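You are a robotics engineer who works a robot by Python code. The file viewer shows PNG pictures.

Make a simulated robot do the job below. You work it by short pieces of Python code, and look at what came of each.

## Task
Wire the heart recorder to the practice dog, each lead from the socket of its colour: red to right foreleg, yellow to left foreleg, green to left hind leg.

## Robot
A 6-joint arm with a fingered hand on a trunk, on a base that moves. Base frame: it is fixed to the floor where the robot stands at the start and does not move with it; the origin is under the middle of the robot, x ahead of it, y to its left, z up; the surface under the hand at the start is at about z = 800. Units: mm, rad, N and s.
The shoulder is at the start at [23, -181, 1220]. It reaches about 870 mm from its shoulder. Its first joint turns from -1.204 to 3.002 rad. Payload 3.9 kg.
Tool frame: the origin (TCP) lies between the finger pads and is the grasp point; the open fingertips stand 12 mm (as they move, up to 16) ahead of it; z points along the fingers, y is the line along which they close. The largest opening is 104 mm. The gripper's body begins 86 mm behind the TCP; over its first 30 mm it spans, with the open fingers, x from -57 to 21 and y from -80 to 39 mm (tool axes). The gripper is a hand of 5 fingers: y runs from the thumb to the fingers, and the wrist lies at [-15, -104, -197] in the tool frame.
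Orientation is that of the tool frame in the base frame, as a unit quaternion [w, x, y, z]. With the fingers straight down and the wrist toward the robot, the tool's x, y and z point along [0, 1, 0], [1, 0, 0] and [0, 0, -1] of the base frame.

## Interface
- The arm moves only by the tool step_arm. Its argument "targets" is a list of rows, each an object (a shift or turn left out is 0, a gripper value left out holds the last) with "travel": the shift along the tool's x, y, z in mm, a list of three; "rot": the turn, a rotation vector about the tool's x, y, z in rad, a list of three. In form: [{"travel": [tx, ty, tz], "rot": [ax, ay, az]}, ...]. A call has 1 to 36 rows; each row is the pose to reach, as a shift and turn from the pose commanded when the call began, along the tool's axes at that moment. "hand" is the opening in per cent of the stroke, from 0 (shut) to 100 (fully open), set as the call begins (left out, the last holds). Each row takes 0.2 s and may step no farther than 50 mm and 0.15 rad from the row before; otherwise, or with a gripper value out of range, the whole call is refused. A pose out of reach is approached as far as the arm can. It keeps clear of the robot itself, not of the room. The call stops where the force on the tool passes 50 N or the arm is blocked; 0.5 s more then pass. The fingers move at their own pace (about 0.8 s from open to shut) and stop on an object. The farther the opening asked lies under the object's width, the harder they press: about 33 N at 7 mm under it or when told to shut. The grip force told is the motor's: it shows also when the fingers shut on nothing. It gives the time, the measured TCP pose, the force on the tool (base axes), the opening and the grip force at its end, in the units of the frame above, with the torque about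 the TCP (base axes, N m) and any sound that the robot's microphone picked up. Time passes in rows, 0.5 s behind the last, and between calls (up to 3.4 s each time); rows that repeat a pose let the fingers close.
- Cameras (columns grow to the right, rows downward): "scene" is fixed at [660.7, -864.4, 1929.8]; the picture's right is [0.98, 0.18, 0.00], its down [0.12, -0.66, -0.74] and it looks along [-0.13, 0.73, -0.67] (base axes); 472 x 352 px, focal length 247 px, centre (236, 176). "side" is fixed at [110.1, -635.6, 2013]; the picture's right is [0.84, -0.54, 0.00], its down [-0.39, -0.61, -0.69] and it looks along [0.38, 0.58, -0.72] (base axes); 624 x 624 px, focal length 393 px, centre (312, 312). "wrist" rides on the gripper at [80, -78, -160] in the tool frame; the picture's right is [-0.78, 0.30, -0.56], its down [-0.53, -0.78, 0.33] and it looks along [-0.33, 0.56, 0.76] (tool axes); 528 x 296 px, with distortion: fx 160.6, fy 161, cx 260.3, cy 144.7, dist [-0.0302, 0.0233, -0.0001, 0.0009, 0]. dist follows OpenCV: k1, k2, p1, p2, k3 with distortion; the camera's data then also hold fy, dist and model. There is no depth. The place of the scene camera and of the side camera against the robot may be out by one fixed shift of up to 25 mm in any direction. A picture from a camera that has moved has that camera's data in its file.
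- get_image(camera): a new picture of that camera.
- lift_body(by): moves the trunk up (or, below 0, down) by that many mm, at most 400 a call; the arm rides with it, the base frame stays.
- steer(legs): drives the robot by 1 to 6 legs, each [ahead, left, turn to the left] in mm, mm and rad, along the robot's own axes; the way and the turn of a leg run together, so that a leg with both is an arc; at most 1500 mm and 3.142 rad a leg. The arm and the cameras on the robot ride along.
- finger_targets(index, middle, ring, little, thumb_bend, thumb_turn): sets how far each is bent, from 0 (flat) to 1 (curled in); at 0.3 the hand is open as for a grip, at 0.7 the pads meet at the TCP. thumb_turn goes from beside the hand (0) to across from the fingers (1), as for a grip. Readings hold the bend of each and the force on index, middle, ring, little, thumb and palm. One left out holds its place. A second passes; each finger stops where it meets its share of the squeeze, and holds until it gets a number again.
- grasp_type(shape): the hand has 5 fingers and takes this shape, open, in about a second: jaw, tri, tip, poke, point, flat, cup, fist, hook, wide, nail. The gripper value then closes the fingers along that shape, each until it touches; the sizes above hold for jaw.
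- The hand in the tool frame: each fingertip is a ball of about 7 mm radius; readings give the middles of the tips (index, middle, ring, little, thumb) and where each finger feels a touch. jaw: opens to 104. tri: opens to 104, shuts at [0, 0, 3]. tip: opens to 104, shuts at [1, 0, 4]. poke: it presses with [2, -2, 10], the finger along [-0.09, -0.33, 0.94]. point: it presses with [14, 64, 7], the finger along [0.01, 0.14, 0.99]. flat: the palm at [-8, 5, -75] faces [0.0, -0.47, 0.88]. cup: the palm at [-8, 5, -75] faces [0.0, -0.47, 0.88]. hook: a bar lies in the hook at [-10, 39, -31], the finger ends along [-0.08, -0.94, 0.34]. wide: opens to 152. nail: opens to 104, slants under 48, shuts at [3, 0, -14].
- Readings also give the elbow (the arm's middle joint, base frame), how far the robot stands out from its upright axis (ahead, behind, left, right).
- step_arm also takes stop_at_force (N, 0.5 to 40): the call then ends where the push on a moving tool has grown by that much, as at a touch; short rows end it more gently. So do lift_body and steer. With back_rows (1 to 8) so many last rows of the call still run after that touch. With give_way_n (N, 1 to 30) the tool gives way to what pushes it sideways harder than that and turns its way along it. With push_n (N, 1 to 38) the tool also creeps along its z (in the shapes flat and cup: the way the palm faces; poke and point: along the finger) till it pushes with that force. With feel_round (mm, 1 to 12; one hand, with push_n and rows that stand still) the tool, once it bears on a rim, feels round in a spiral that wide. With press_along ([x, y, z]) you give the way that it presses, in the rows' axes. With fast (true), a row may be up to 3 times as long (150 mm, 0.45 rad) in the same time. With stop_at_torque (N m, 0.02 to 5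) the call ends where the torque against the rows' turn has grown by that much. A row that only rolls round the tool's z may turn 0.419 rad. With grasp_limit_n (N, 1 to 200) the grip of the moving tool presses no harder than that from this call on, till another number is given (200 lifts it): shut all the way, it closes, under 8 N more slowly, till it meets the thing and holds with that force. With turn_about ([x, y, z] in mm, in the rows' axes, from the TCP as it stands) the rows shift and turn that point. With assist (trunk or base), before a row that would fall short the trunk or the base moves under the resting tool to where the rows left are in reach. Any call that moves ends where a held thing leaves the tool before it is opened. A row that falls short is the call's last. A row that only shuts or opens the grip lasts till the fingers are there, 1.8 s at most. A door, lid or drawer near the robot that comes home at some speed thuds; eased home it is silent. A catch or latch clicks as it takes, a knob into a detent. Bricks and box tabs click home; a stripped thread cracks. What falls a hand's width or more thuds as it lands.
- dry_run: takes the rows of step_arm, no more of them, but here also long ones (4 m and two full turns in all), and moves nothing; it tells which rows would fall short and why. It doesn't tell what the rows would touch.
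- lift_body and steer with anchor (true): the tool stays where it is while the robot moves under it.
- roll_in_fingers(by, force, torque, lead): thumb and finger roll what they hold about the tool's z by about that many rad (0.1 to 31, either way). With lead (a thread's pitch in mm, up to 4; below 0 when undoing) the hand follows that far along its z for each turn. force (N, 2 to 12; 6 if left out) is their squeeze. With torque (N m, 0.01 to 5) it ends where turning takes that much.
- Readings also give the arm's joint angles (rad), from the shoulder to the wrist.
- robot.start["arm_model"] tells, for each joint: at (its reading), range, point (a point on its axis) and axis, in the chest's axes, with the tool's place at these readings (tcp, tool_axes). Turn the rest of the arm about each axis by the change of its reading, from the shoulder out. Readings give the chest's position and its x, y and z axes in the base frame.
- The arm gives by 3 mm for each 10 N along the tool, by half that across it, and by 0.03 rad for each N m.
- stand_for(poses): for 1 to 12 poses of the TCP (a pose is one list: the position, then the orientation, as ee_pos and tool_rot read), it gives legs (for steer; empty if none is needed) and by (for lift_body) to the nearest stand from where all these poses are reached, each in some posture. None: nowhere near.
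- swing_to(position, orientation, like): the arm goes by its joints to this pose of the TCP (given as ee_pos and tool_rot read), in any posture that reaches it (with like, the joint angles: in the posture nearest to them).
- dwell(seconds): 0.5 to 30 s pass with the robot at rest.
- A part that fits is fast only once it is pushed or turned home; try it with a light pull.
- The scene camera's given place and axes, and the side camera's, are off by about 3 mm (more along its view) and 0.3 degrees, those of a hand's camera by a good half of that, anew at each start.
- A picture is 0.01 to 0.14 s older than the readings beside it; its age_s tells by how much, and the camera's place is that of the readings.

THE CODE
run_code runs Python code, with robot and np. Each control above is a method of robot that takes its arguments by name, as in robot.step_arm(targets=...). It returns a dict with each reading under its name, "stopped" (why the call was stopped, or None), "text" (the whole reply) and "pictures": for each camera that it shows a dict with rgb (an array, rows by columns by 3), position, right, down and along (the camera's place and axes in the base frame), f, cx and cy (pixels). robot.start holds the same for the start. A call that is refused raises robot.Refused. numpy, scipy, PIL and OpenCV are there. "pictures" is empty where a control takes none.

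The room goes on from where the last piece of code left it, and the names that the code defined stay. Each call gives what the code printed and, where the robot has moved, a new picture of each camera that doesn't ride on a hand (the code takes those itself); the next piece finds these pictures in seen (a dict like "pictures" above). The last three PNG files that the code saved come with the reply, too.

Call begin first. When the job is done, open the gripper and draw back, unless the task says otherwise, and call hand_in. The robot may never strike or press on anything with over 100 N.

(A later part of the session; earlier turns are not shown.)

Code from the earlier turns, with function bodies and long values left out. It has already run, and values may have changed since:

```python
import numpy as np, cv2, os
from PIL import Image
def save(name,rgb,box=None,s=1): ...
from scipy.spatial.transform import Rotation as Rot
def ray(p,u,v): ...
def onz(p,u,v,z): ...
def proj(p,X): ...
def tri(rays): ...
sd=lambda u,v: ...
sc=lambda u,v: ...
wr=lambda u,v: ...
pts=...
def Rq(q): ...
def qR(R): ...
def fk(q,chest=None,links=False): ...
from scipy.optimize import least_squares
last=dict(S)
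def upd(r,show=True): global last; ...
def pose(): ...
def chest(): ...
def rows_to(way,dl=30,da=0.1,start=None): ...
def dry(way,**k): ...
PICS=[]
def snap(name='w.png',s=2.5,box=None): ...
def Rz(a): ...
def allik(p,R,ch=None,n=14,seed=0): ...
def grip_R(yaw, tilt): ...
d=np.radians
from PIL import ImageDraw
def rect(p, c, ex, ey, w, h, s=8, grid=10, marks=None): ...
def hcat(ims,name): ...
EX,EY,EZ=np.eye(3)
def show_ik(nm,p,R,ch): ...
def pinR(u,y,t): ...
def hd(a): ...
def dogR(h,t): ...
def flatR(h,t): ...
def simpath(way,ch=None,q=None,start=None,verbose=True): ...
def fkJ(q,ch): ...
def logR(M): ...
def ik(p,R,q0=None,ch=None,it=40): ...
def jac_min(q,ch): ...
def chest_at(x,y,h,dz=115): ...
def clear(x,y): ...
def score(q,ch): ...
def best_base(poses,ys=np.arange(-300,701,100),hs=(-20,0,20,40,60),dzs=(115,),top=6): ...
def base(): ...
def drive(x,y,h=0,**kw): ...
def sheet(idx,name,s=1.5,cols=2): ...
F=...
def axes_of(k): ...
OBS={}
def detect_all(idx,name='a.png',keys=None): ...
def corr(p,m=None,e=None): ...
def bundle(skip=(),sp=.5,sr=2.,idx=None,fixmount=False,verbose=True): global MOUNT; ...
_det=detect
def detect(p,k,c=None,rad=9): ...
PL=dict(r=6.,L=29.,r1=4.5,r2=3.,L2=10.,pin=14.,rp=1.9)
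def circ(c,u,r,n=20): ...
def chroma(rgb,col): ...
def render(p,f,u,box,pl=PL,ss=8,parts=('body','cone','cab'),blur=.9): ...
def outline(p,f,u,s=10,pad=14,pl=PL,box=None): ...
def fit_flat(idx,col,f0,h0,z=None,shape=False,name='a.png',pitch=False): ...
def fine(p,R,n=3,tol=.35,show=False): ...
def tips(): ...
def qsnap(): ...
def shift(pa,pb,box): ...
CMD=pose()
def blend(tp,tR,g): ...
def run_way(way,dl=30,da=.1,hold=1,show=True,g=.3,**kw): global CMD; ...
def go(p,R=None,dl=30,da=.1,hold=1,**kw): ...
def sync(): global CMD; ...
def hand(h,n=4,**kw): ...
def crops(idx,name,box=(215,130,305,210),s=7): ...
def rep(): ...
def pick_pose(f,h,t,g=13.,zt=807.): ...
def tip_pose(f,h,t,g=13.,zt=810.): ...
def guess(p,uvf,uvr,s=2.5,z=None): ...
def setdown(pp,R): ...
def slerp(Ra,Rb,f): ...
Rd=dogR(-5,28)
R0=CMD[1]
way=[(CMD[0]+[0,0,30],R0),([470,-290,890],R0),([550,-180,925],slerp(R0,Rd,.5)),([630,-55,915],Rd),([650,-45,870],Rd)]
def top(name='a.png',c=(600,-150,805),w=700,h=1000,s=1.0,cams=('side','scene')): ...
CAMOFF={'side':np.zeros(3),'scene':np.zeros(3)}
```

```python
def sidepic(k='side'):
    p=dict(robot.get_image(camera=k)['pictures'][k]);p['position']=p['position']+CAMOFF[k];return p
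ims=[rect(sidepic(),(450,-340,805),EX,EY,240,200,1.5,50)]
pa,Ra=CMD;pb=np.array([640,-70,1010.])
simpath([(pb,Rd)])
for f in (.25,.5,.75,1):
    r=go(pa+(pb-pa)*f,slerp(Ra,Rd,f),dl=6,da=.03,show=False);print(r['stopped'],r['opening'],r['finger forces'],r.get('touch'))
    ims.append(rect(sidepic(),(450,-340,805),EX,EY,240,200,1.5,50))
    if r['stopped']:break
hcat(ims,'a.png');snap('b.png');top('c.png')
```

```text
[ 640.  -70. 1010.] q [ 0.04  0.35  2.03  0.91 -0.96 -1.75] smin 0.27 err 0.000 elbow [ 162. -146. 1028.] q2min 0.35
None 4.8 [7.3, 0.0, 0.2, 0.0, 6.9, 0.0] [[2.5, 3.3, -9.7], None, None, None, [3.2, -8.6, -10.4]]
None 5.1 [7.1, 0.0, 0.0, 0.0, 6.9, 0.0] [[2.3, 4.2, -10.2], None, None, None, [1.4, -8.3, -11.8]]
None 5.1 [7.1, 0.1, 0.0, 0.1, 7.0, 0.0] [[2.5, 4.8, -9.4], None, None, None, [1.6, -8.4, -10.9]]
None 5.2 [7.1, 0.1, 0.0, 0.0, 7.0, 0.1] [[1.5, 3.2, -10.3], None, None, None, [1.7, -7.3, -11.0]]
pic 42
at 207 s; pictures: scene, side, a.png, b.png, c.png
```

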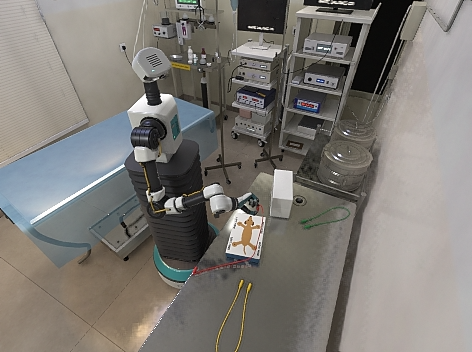

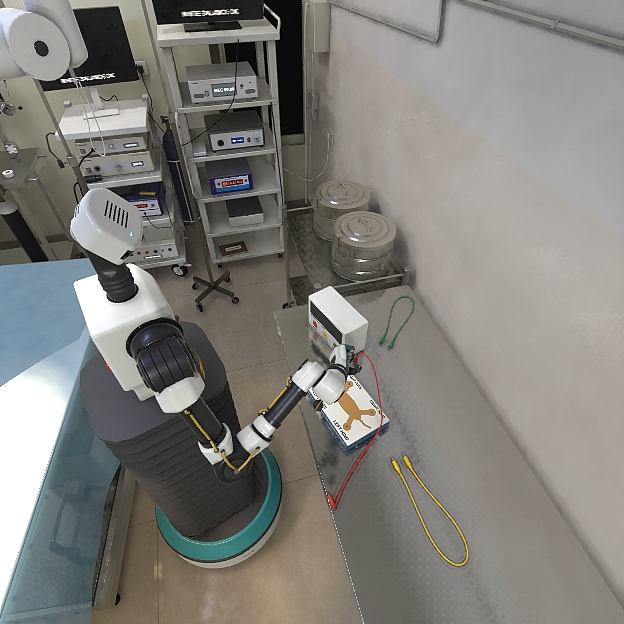

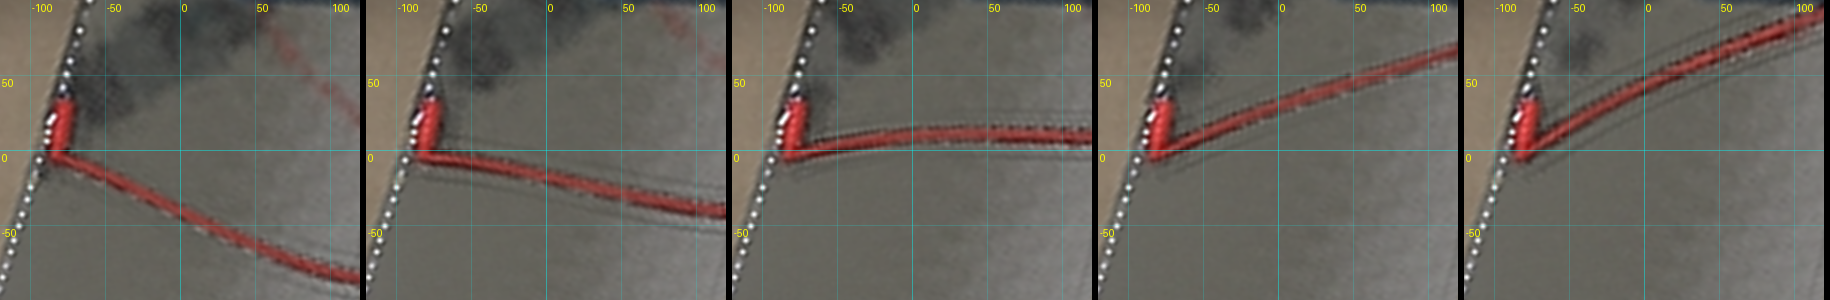

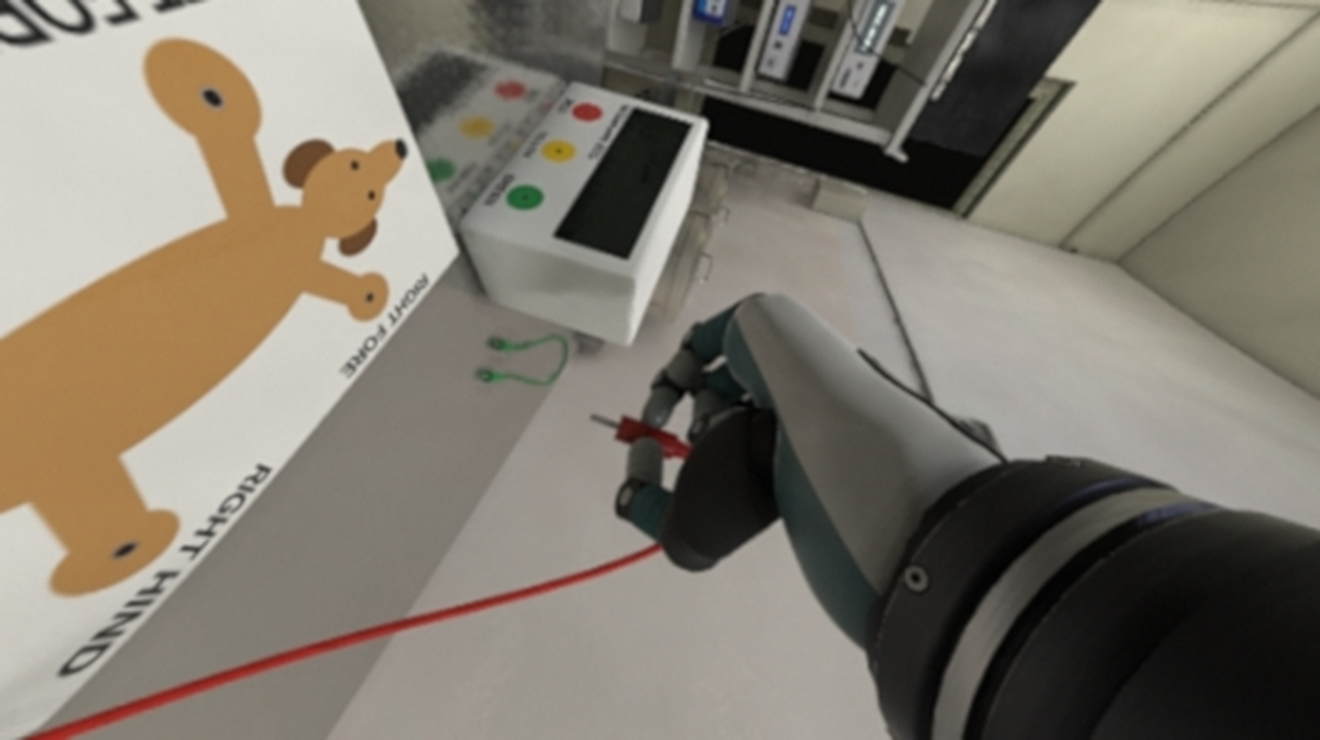

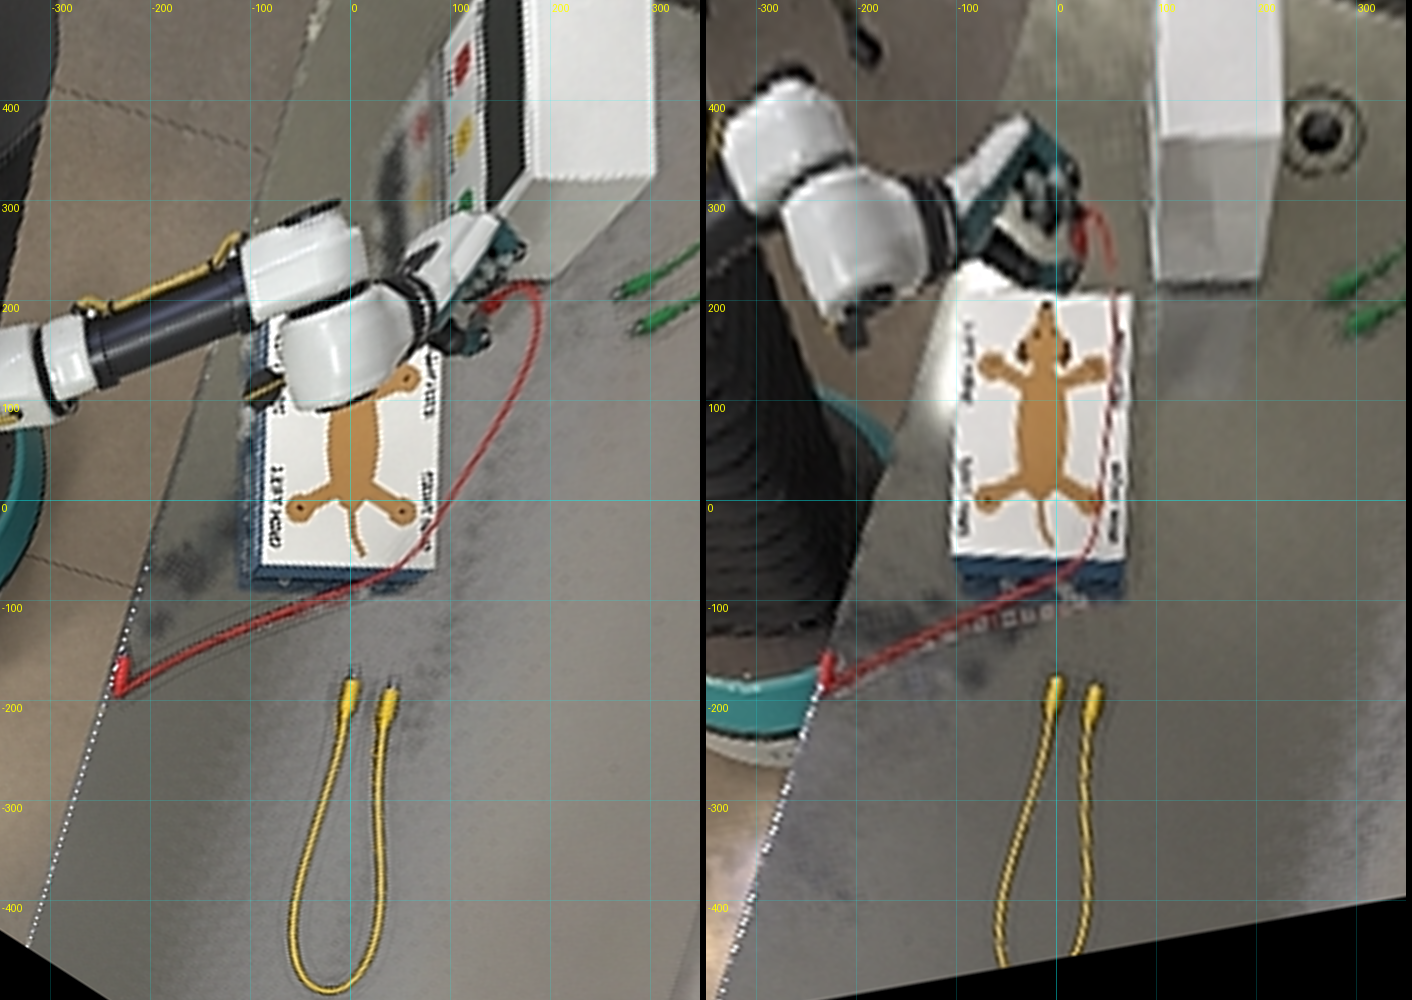

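```python
Cs=[];ps=[]
for p in PICS:
    a,B=p['tcp'];ps.append(B.T@(p['position']-a));Cs.append(B.T@np.stack([p['right'],p['down'],p['along']],1))
CT=Rot.from_matrix(np.array(Cs)).mean().as_matrix();PTC=np.mean(ps,0);print(PTC,np.std(ps,0),CT.T)
def toolcam(p):
    q=dict(p);q['position']=PTC;q['right'],q['down'],q['along']=CT.T;return corr(q)
def tcp_of(p):
    C=np.stack([p['right'],p['down'],p['along']],1);B=Rot.from_matrix(C@CT.T).as_matrix();return p['position']-B@PTC,B
def udir(t,psi): return np.array([np.cos(d(t))*np.cos(d(psi)),np.sin(d(psi)),np.sin(d(t))*np.cos(d(psi))])
def avgpic(n=4):
    ps=[qsnap() for _ in range(n)];p=ps[-1];p['rgb']=np.mean([np.asarray(q['rgb'],float) for q in ps],0).round().astype(np.uint8);PICS.append(p);return p
p=avgpic();c=toolcam(p)
box=(228,155,284,192)
ims=[]
for t,psi in [(28,0),(20,0)]:
    u=udir(t,psi);f=np.array([2.5,-2,-12.])+14*u;ims.append(outline(c,f,u,16,box=box))
hcat(ims,'a.png')
```

```text
[  79.894  -77.495 -159.793] [1.122 0.865 0.935] [[-0.776  0.296 -0.557]
 [-0.535 -0.776  0.333]
 [-0.334  0.556  0.761]]
at 207 s; pictures: a.png
```

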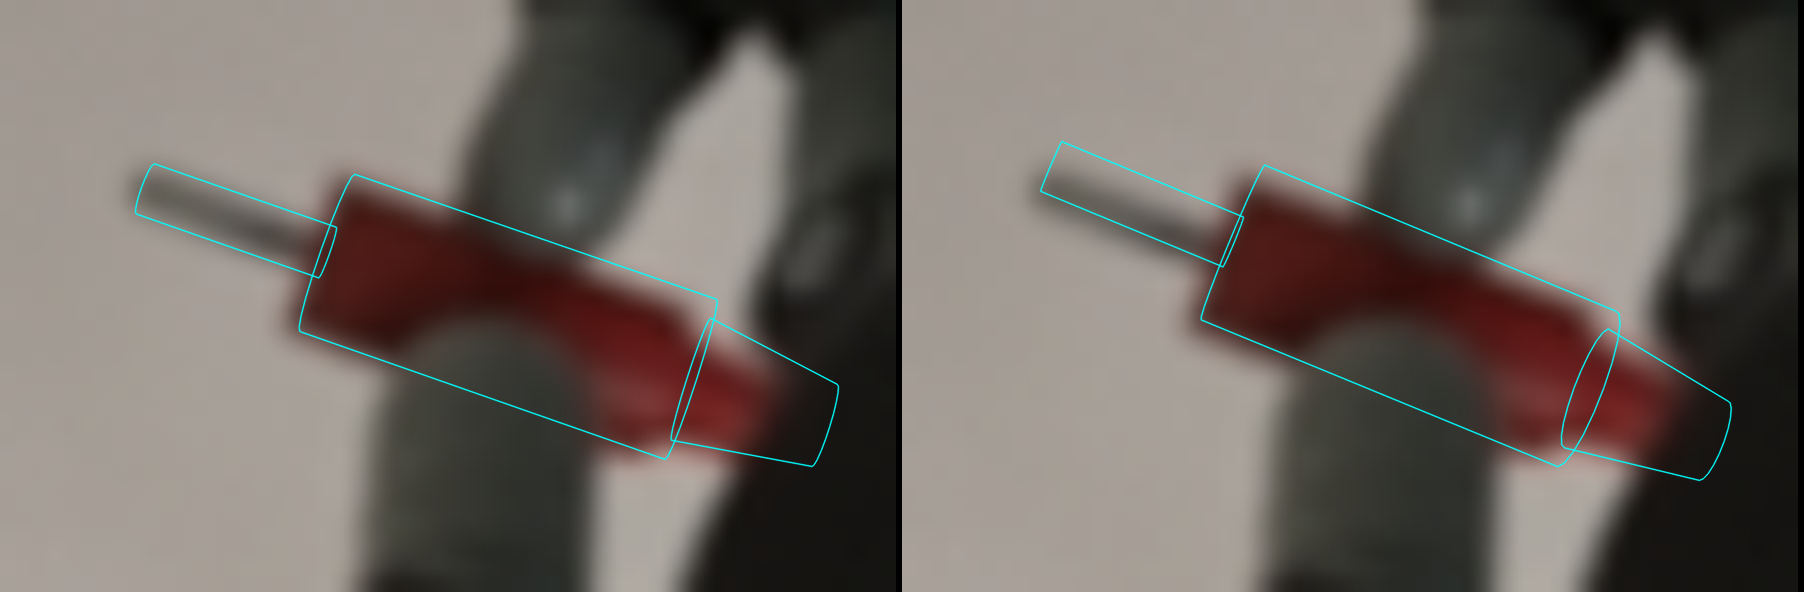

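```python
def touches(n=5):
    T=[];Pp=[]
    for _ in range(n):
        r=upd(robot.step_arm(targets=[{}]),False);T.append([r['touch'][0],r['touch'][4]]);Pp.append([r['fingertips'][0],r['fingertips'][4]])
    return np.mean(T,0),np.mean(Pp,0)
TT,TP=touches();print(TT,TP)
def fit_hand(p,box,s,tip,front,rear,TT,TP,t0=28,psi=None,spsi=2.):
    c=toolcam(p);obs=np.array([tip,front,rear],float)/s+box[:2];pc=(TT.mean(0)*.6+TP.mean(0)*.4);ln=(TP[0]-TP[1])/np.linalg.norm(TP[0]-TP[1])
    def f(x):
        u=udir(x[3],x[4]);fr=x[:3];r=(proj(c,[fr+PL['pin']*u,fr,fr-PL['L']*u])-obs)
        dv=(obs[0]-obs[2])/np.linalg.norm(obs[0]-obs[2]);nv=np.array([-dv[1],dv[0]])
        e=pc-fr;e=e-u*(e@u)
        return np.r_[r@nv/np.array([.12,.15,.25]),r@dv/np.array([.25,.25,.4]),e/np.array([1.2,.5,1.2]),(np.degrees(u@ln) if psi is None else x[4]-psi)/spsi,(x[3]-t0)/12]
    s_=least_squares(f,np.r_[pc+14*udir(t0,0),t0,0]);x=s_.x;u=udir(x[3],x[4]);cov=np.sqrt(np.diag(np.linalg.inv(s_.jac.T@s_.jac)))
    print('front',x[:3].round(2),'t,psi',x[3:].round(1),'tip',(x[:3]+PL['pin']*u).round(2),'g',round((x[:3]-pc)@u,1),'sd',cov.round(1),'res',s_.fun.round(1))
    return x[:3],u
fr,u=fit_hand(p,box,16,(130,183),(311,250),(660,390),TT,TP)
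hcat([outline(c,fr,u,16,box=box),rect(corr(PICS[12]),F['LH'],EX,EY,16,16,36,2)],'a.png')
```

```text
[[  2.02   4.06 -10.08]
 [  2.    -8.02 -11.2 ]] [[  3.8   8.4 -12.3]
 [  2.5 -13.3 -14.8]]
front [16.67 -3.52 -7.31] t,psi [14.  -4.1] tip [30.22 -4.52 -3.93] g 14.9 sd [0.5 0.5 1.1 2.9 1.2] res [ 0.4 -0.8  0.8  0.6 -0.6  0.1  0.2  0.6 -0.7  0.4 -1.2]
at 208 s; pictures: scene, side, a.png
```

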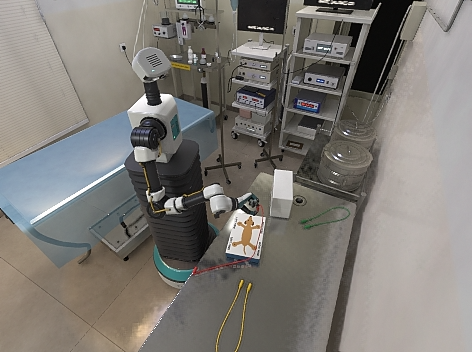

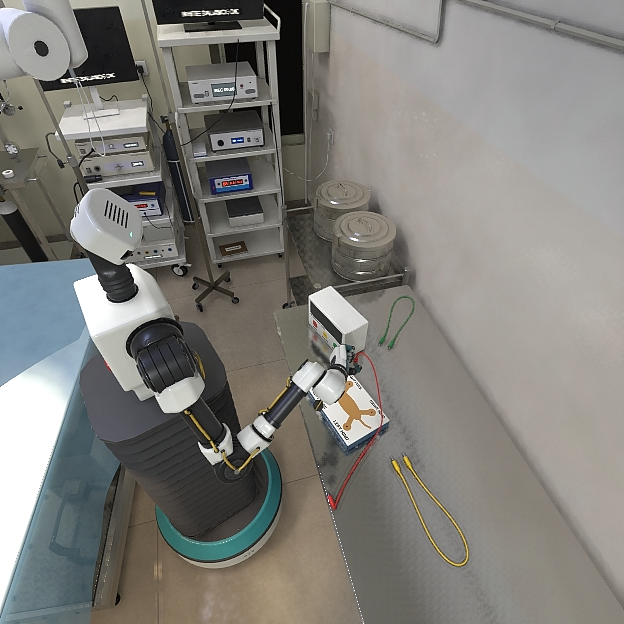

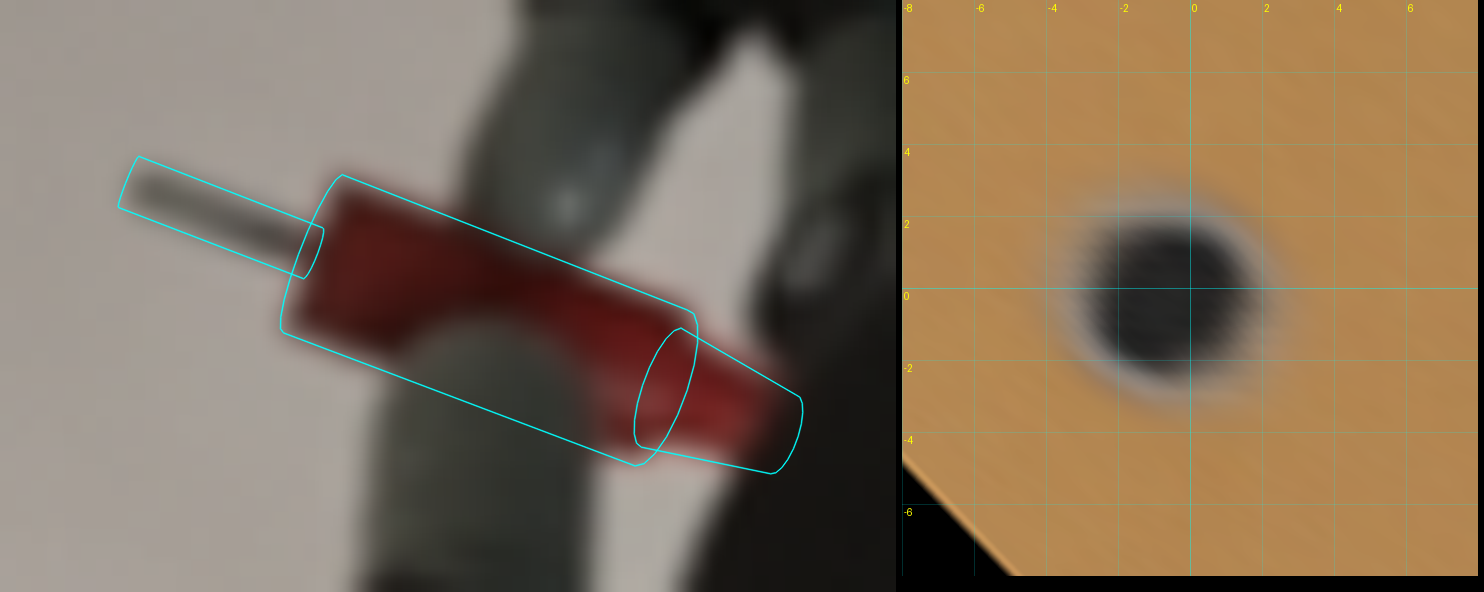

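```python
TIP=np.array([29.6,-4.2,-2.5]);UU=udir(18,-4)
def at_tip(X,R): return np.array(X,float)-R@TIP
Rc=dogR(-10,40)
X=np.array([632,-105,842.2])
way=[(at_tip(X+[0,0,60],Rc),Rc),(at_tip(X+[0,0,8],Rc),Rc)];simpath(way)
go(*way[0],dl=8,da=.04);go(*way[1],dl=6);avgpic(2)
r=go(at_tip(X+[0,0,-6],Rc),Rc,dl=.7,stop_at_force=1.5,hold=0);r=upd(robot.step_arm(targets=[{}]*4));print(r['mean force'],pose()[0]+pose()[1]@TIP)
avgpic(2);save('b.png',PICS[-1]['rgb'],None,2.5);crops([-3,-2,-1],'a.png',(222,150,284,195),10)
```

```text
[ 653. -105.  923.] q [ 0.12  0.33  1.77  0.9  -0.98 -1.73] smin 0.33 err 0.000 elbow [ 185. -140. 1030.] q2min 0.33
[ 653. -105.  871.] q [ 0.12  0.3   1.62  0.95 -0.9  -1.88] smin 0.33 err 0.000 elbow [ 185. -129. 1027.] q2min 0.30
stop: None | pos [655.1, -105.0, 922.9] F [-0.8, -0.6, -0.7] T [0.01, 0.02, -0.02] open 5.2 grip 8.1 ff [7.1, 0.0, 0.0, 0.0, 7.1, 0.0] []
stop: None | pos [655.6, -102.6, 871.3] F [0.0, 0.4, -0.3] T [-0.03, -0.01, 0.01] open 5.2 grip 7.9 ff [7.2, 0.0, 0.1, 0.1, 7.2, 0.1] []
stop: stopped in row 10: the force on the tool changed by as much as was asked; the commanded pose now lies on the row's line, as far along as the tool got | pos [653.1, -103.9, 867.0] F [0.7, -1.1, 2.2] T [0.0, -0.01, 0.02] open 5.1 grip 7.8 ff [7.4, 0.0, 0.0, 0.1, 7.1, 0.0] []
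stop: None | pos [653.1, -103.9, 867.0] F [0.5, 0.1, 0.9] T [0.03, 0.04, -0.01] open 5.1 grip 7.8 ff [7.3, 0.0, 0.0, 0.1, 7.0, 0.1] []
[0.25, 0.33, 1.47] [ 631.701 -104.53   845.983]
at 217 s; pictures: scene, side, b.png, a.png
```

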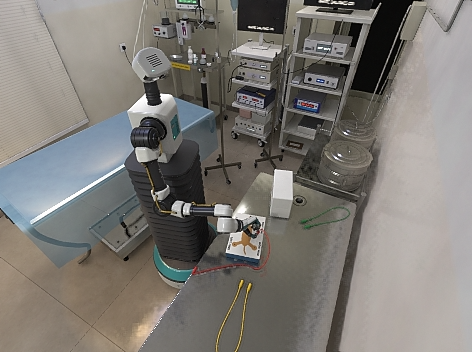

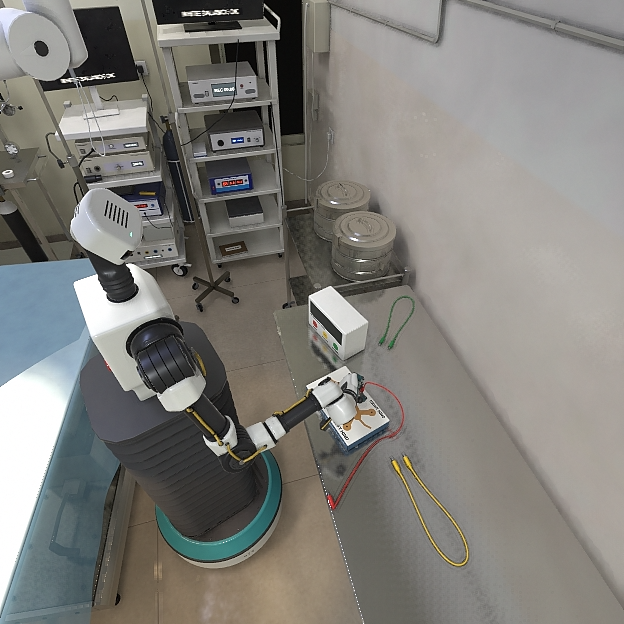

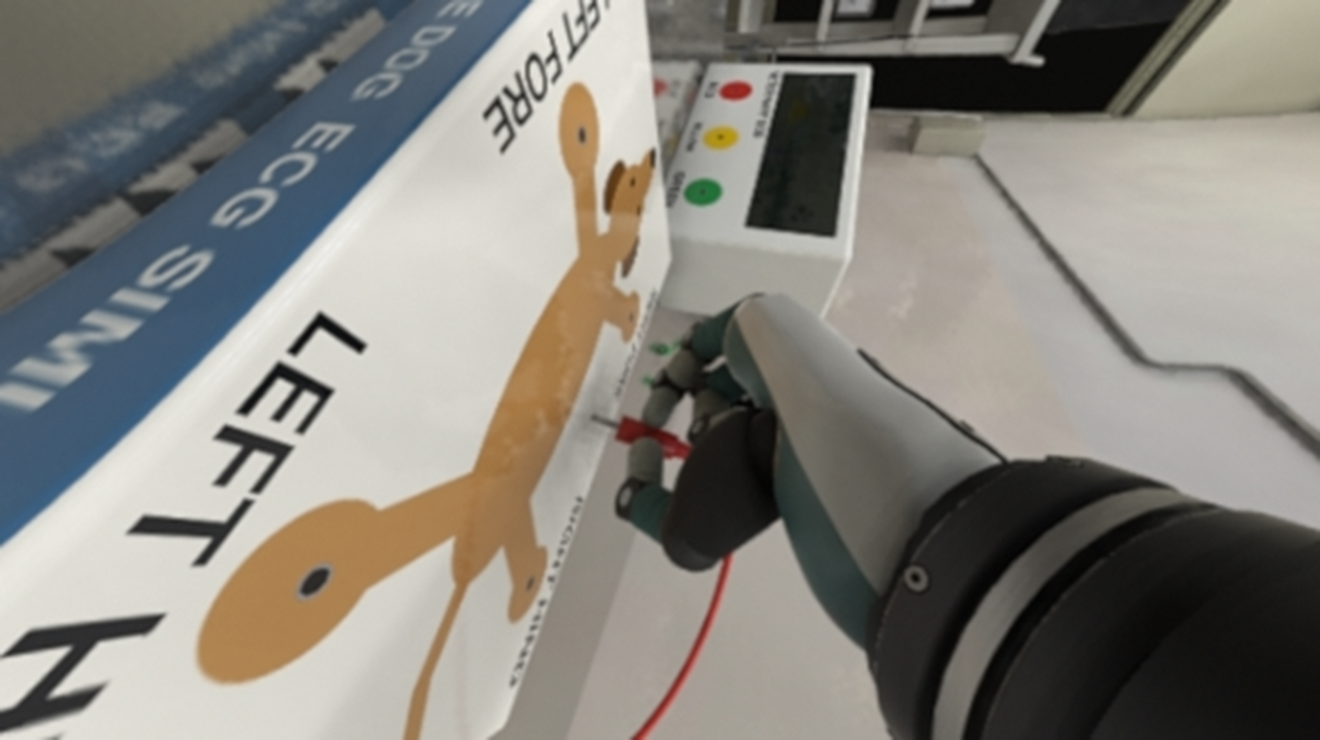

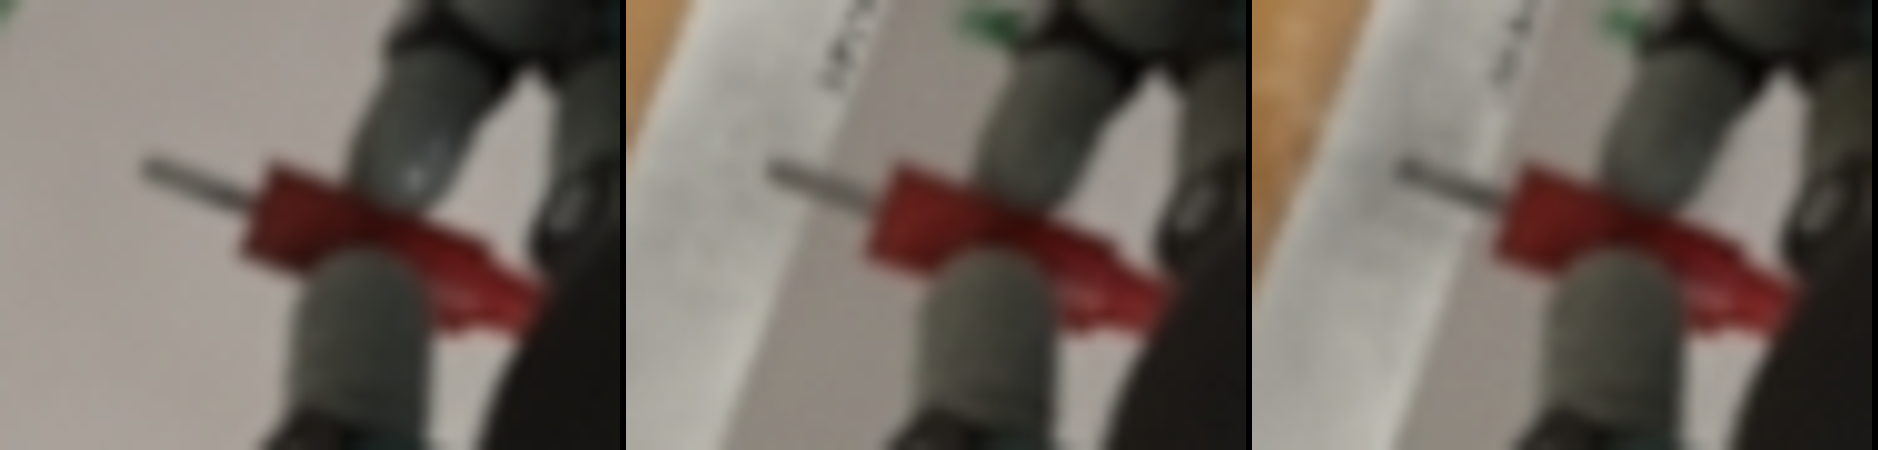

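```python
def locate(i,keys,name='a.png',sp=.8,sr=2.5):
    p=PICS[i];e=np.zeros(6);ims=[]
    for it in range(2):
        ob={};ims=[]
        for k in keys:
            uv,im=_det(corr(p,None,e),k)
            if uv is not None: ob[k]=uv;ims.append(im)
        f=lambda e:np.r_[np.concatenate([(proj(corr(p,None,e),F[k])[0]-uv)/(.15+30/np.linalg.norm(F[k]-p['position'])*.5) for k,uv in ob.items()]),e/np.array([sp]*3+[sr]*3)]
        s=least_squares(f,e,loss='soft_l1',f_scale=1.5);e=s.x
    for k in ob: OBS[(i,k)]=ob[k]
    print('pose corr',e.round(2),'res',dict(zip(ob,s.fun[:-6].reshape(-1,2).round(1).tolist())))
    if name:hcat(ims,name)
    return corr(p,None,e)
def tcp_from_cam(c):
    t=toolcam(PICS[-1]);Ct=np.stack([t['right'],t['down'],t['along']],1);C=np.stack([c['right'],c['down'],c['along']],1);B=C@Ct.T
    return c['position']-B@t['position'],B
i=len(PICS)-1;c=locate(i,['LF','RH','LH','sG','sY','sR'])
a,B=tcp_from_cam(c);print('tcp by vision',a,'reading',pose()[0],'cam',tcp_of(PICS[i])[0],'camera',c['position'])
uv=(222+(1399-1252)/10,150+165/10)
for z in (842.2,842.8,843.4):
    Xt=onz(c,*uv,z);print(z,Xt,'tool',B.T@(Xt-a))
```

```text
pose corr [-0.79 -0.22  0.31  0.67  0.43  0.06] res {'LF': [-0.7, -0.1], 'RH': [0.2, -0.3], 'LH': [0.1, 0.1], 'sG': [-0.9, 0.2], 'sY': [0.3, -0.1], 'sR': [0.9, 0.2]}
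tcp by vision [ 652.839 -105.133  864.454] reading [ 653.1 -103.9  867. ] cam [ 652.793 -105.377  865.282] camera [ 464.472 -150.845  907.644]
842.2 [ 636.485 -103.972  842.2  ] tool [27.533 -1.615  1.838]
842.8 [ 634.908 -104.402  842.8  ] tool [28.027 -2.312  0.32 ]
843.4 [ 633.331 -104.832  843.4  ] tool [28.521 -3.009 -1.197]
at 217 s; pictures: a.png
```

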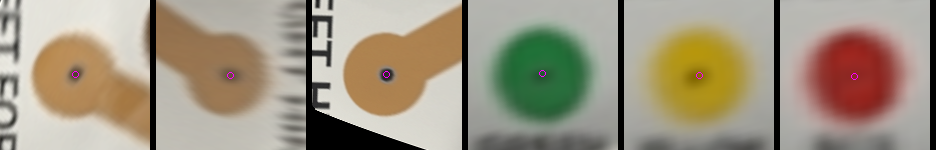

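```python
TIP=np.array([27.8,-2.0,0.9]);TT_=25.5
def rel(dv,rv=(0,0,0),about=None,dl=4,da=.04,hold=2,show=False,**kw):
    R=Rot.from_rotvec(rv).as_matrix()@CMD[1];c=np.zeros(3) if about is None else about
    return go(CMD[0]+CMD[1]@c-R@c+np.array(dv,float),R,dl=dl,da=da,hold=hold,show=show,g=0,**kw)
def where(keys,name=None,n=2):
    avgpic(n);c=locate(len(PICS)-1,keys,name);a,B=tcp_from_cam(c);return a,B,c
def tipcheck(name='b.png',marks=(),c=None,box=(216,145,284,195),s=14):
    p=PICS[-1];im=Image.fromarray(np.asarray(p['rgb']).astype(np.uint8)).crop(box).resize(((box[2]-box[0])*s,(box[3]-box[1])*s),Image.BICUBIC);dr=ImageDraw.Draw(im)
    L=[(proj(toolcam(p),TIP)[0],(0,255,255))]+[(proj(c,m)[0],(255,0,255)) for m in marks]
    for uv,col in L:
        x,y=(uv-box[:2])*s;dr.ellipse([x-4,y-4,x+4,y+4],outline=col)
    if name: im.save(name)
    return im
rel([0,0,15])
Rd=dogR(-15,TT_);H=F['RF']
go(at_tip(H+[0,0,20],Rd),Rd,dl=6,da=.03)
a,B,c=where(['RF','LF','sG','sY','sR'],'a.png');print('tip-hole',a+B@TIP-H,'rot err',logR(Rd@B.T),'cam',c['position'])
tipcheck(marks=[H],c=c,box=(200,135,284,195),s=11);save('c.png',PICS[-1]['rgb'],None,2.5)
```

```text
stop: None | pos [651.7, -46.3, 885.8] F [-1.0, -0.2, -1.0] T [0.0, 0.01, 0.0] open 5.4 grip 8.0 ff [5.9, 0.1, 0.0, 0.0, 6.0, 0.0] []
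pose corr [ 0.1  -0.43  1.23  0.19  2.19  0.92] res {'RF': [1.5, -1.9], 'LF': [-0.6, 0.4], 'sG': [-1.1, 0.2], 'sY': [0.2, 0.2], 'sR': [0.5, 0.3]}
tip-hole [ 0.073  0.232 17.158] rot err [-0.007  0.003  0.004] cam [455.499 -73.023 880.805]
at 220 s; pictures: scene, side, a.png, b.png, c.png
```

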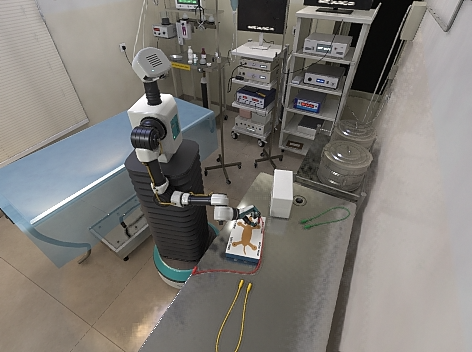

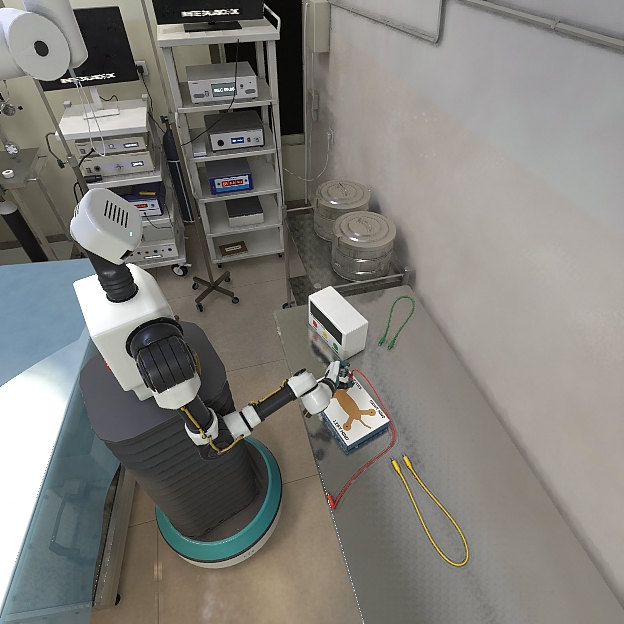

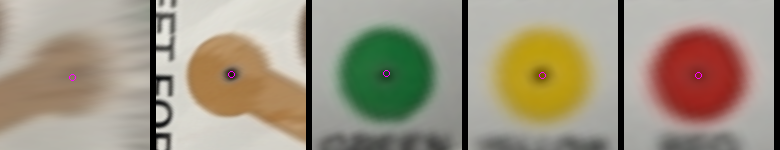

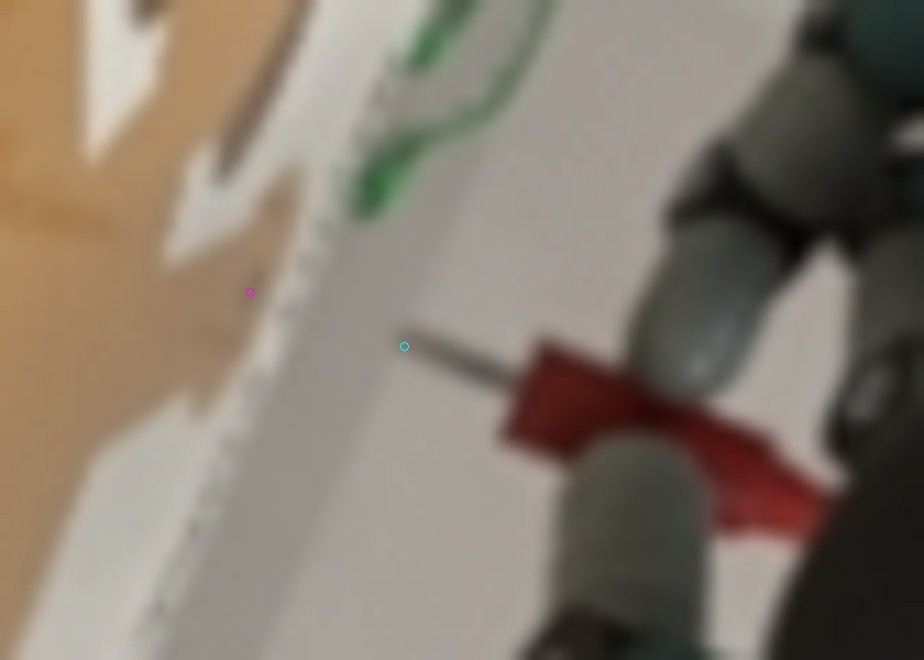

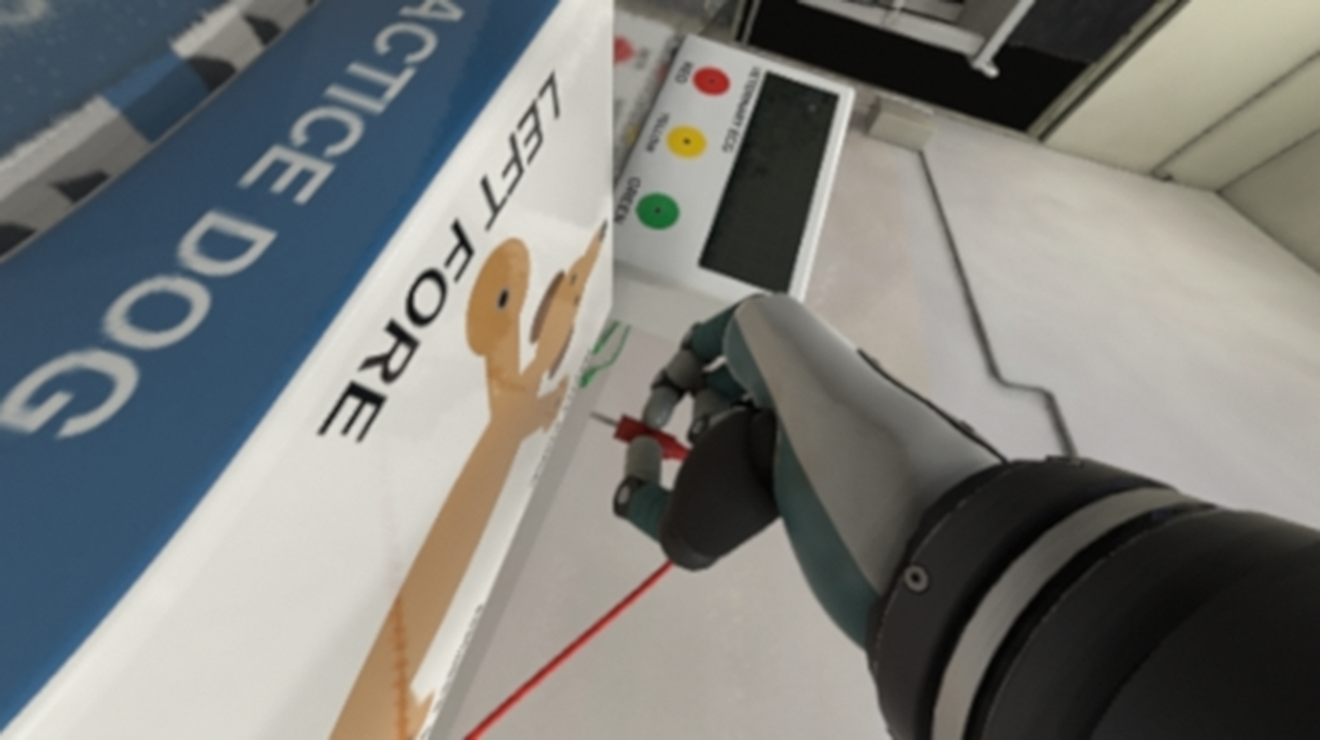

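```python
TT,TP=touches();print(TT,TP,last['finger forces'])
avgpic(3)
def zoom(i,box=(228,155,284,192),s=16):
    im=Image.fromarray(np.asarray(PICS[i]['rgb']).astype(np.uint8)).crop(box).resize(((box[2]-box[0])*s,(box[3]-box[1])*s),Image.BICUBIC)
    dr=ImageDraw.Draw(im,'RGBA')
    for x in range(0,im.width,5*s):dr.line([(x,0),(x,im.height)],fill=(0,255,255,50))
    for y in range(0,im.height,5*s):dr.line([(0,y),(im.width,y)],fill=(0,255,255,50))
    return im
n=len(PICS);hcat([zoom(n-3),zoom(n-1)],'a.png')
```

```text
[[  2.72   2.9  -10.72]
 [  2.86  -8.32 -10.78]] [[  4.4   8.5 -14.1]
 [  3.7 -12.6 -14.8]] [5.8, 0.0, 0.1, 0.0, 6.1, 0.1]
at 222 s; pictures: scene, side, a.png
```

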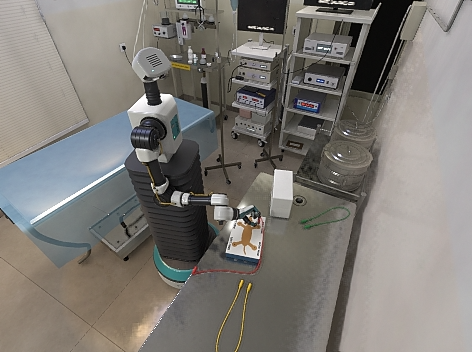

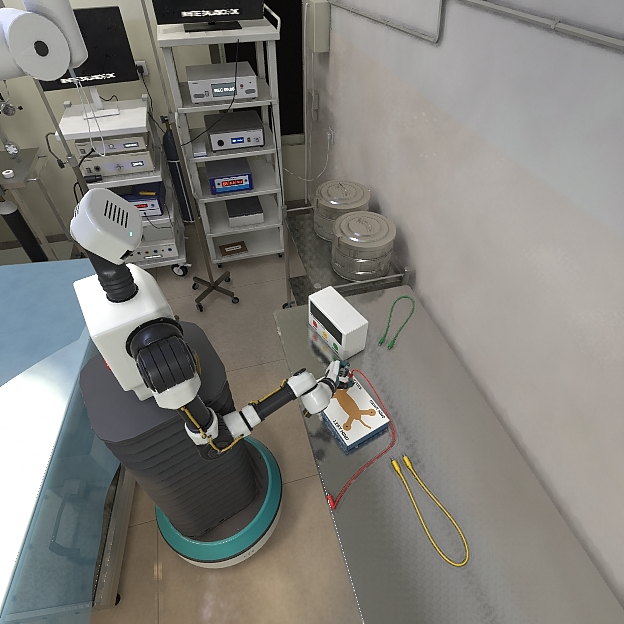

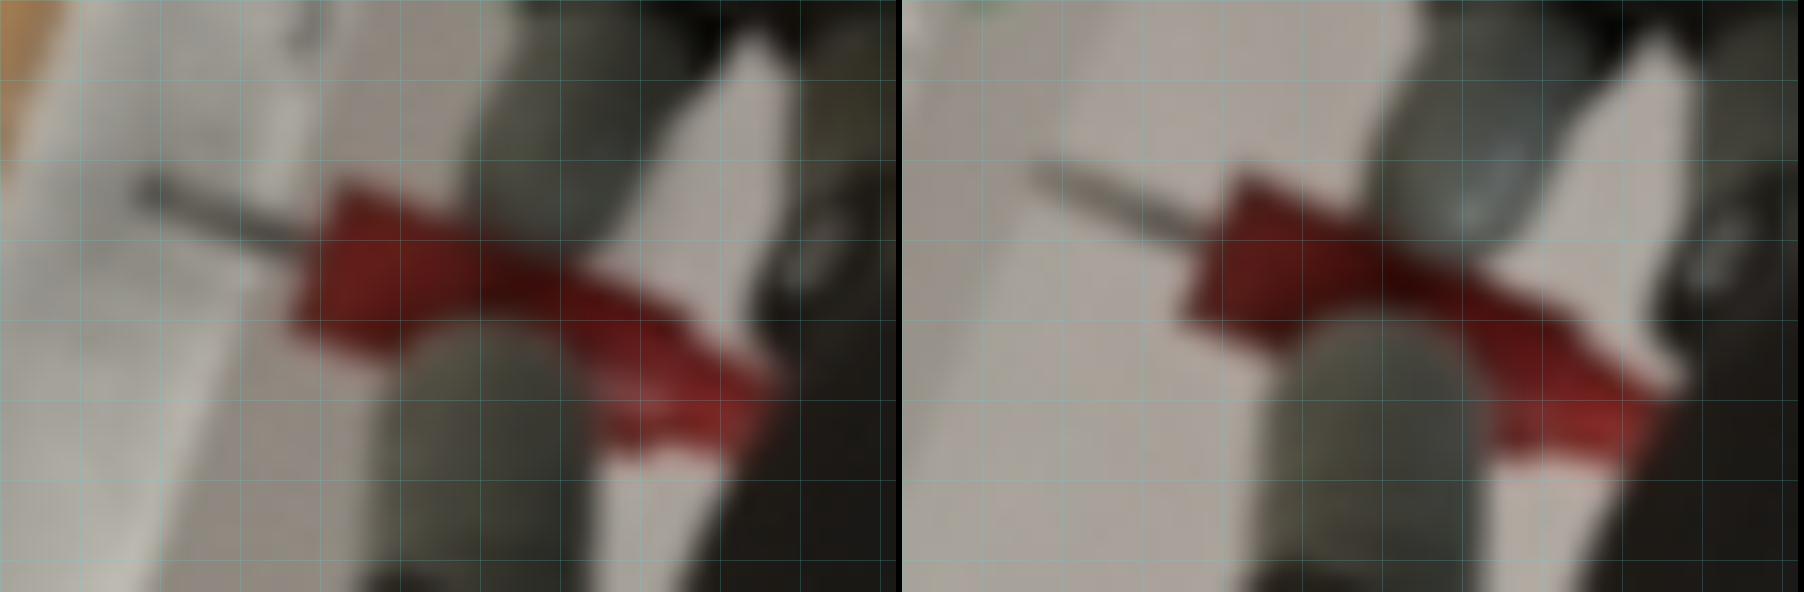

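```python
def tip_on_ray(uv,prior,W=np.eye(3)):
    o,dd=ray(toolcam(PICS[-1]),*uv);s=((prior-o)@W@dd)/(dd@W@dd);return o+s*dd
TIP=tip_on_ray((228+129/16,155+171/16),np.array([28.3,-.8,.6]));print(TIP)
UU=udir(25,2)
def alignR(R,u_tool,u_base):
    v=R@u_tool;ax=np.cross(v,u_base);return Rot.from_rotvec(ax/max(np.linalg.norm(ax),1e-9)*np.arcsin(min(1,np.linalg.norm(ax)))).as_matrix()@R
Rd=alignR(dogR(-15,25),UU,-EZ)
KEYS=['LF','sG','sY','sR']
def center(H,Rd,off,keys,n=3,tol=.35,gain=.9,ax=EZ):
    for k in range(n):
        a,B,c=where(keys);e=a+B@TIP-H-off;er=logR(Rd@B.T);lat=e-ax*(e@ax)
        print('  tip-target',e.round(2),'rot',er.round(3))
        if np.linalg.norm(lat)<tol and abs(e@ax)<1.5 and np.linalg.norm(er)<.015 or k==n-1:break
        rel(-e*(1 if np.linalg.norm(e)>2.5 else gain),er if np.linalg.norm(er)>.01 else (0,0,0),about=TIP)
    return a,B,c
a,B,c=center(H,Rd,np.array([0,0,3.]),KEYS,5)
im1=tipcheck(None,marks=[H],c=c)
r=rel([0,0,-9],dl=.6,hold=0,stop_at_force=2,show=True)
a,B,c=where(KEYS);print('tip-hole',a+B@TIP-H,'reading',pose()[0]+pose()[1]@TIP-H)
hcat([im1,tipcheck(None,marks=[H],c=c)],'b.png')
```

```text
[28.877 -1.49   1.103]
pose corr [ 0.48 -0.3   0.27 -0.66  0.36  1.4 ] res {'LF': [0.2, -0.1], 'sG': [-0.8, -0.3], 'sY': [0.3, 0.1], 'sR': [0.4, 0.3]}
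  tip-target [-0.78  0.15 13.42] rot [-0.044  0.002  0.005]
pose corr [ 0.31  0.45  0.31 -1.93  0.07  1.  ] res {'LF': [0.1, -0.0], 'sG': [-0.8, -0.1], 'sY': [0.4, 0.3], 'sR': [0.2, 0.0]}
  tip-target [ 0.04 -0.27 -0.87] rot [ 0.003  0.003 -0.004]
stop: stopped in row 15: the force on the tool changed by as much as was asked; the commanded pose now lies on the row's line, as far along as the tool got | pos [653.3, -45.7, 865.7] F [0.1, 1.4, 1.5] T [0.05, 0.02, -0.02] open 4.9 grip 10.0 ff [8.5, 0.1, 0.0, 0.1, 7.4, 0.0] []
pose corr [-0.42  1.25 -0.05 -1.35  0.67  1.53] res {'LF': [-0.2, 0.2], 'sG': [-0.6, -0.2], 'sY': [0.5, 0.3], 'sR': [0.3, 0.0]}
tip-hole [-0.178  0.314 -4.012] reading [ 0.937 -0.069 -2.94 ]
at 227 s; pictures: scene, side, b.png
```

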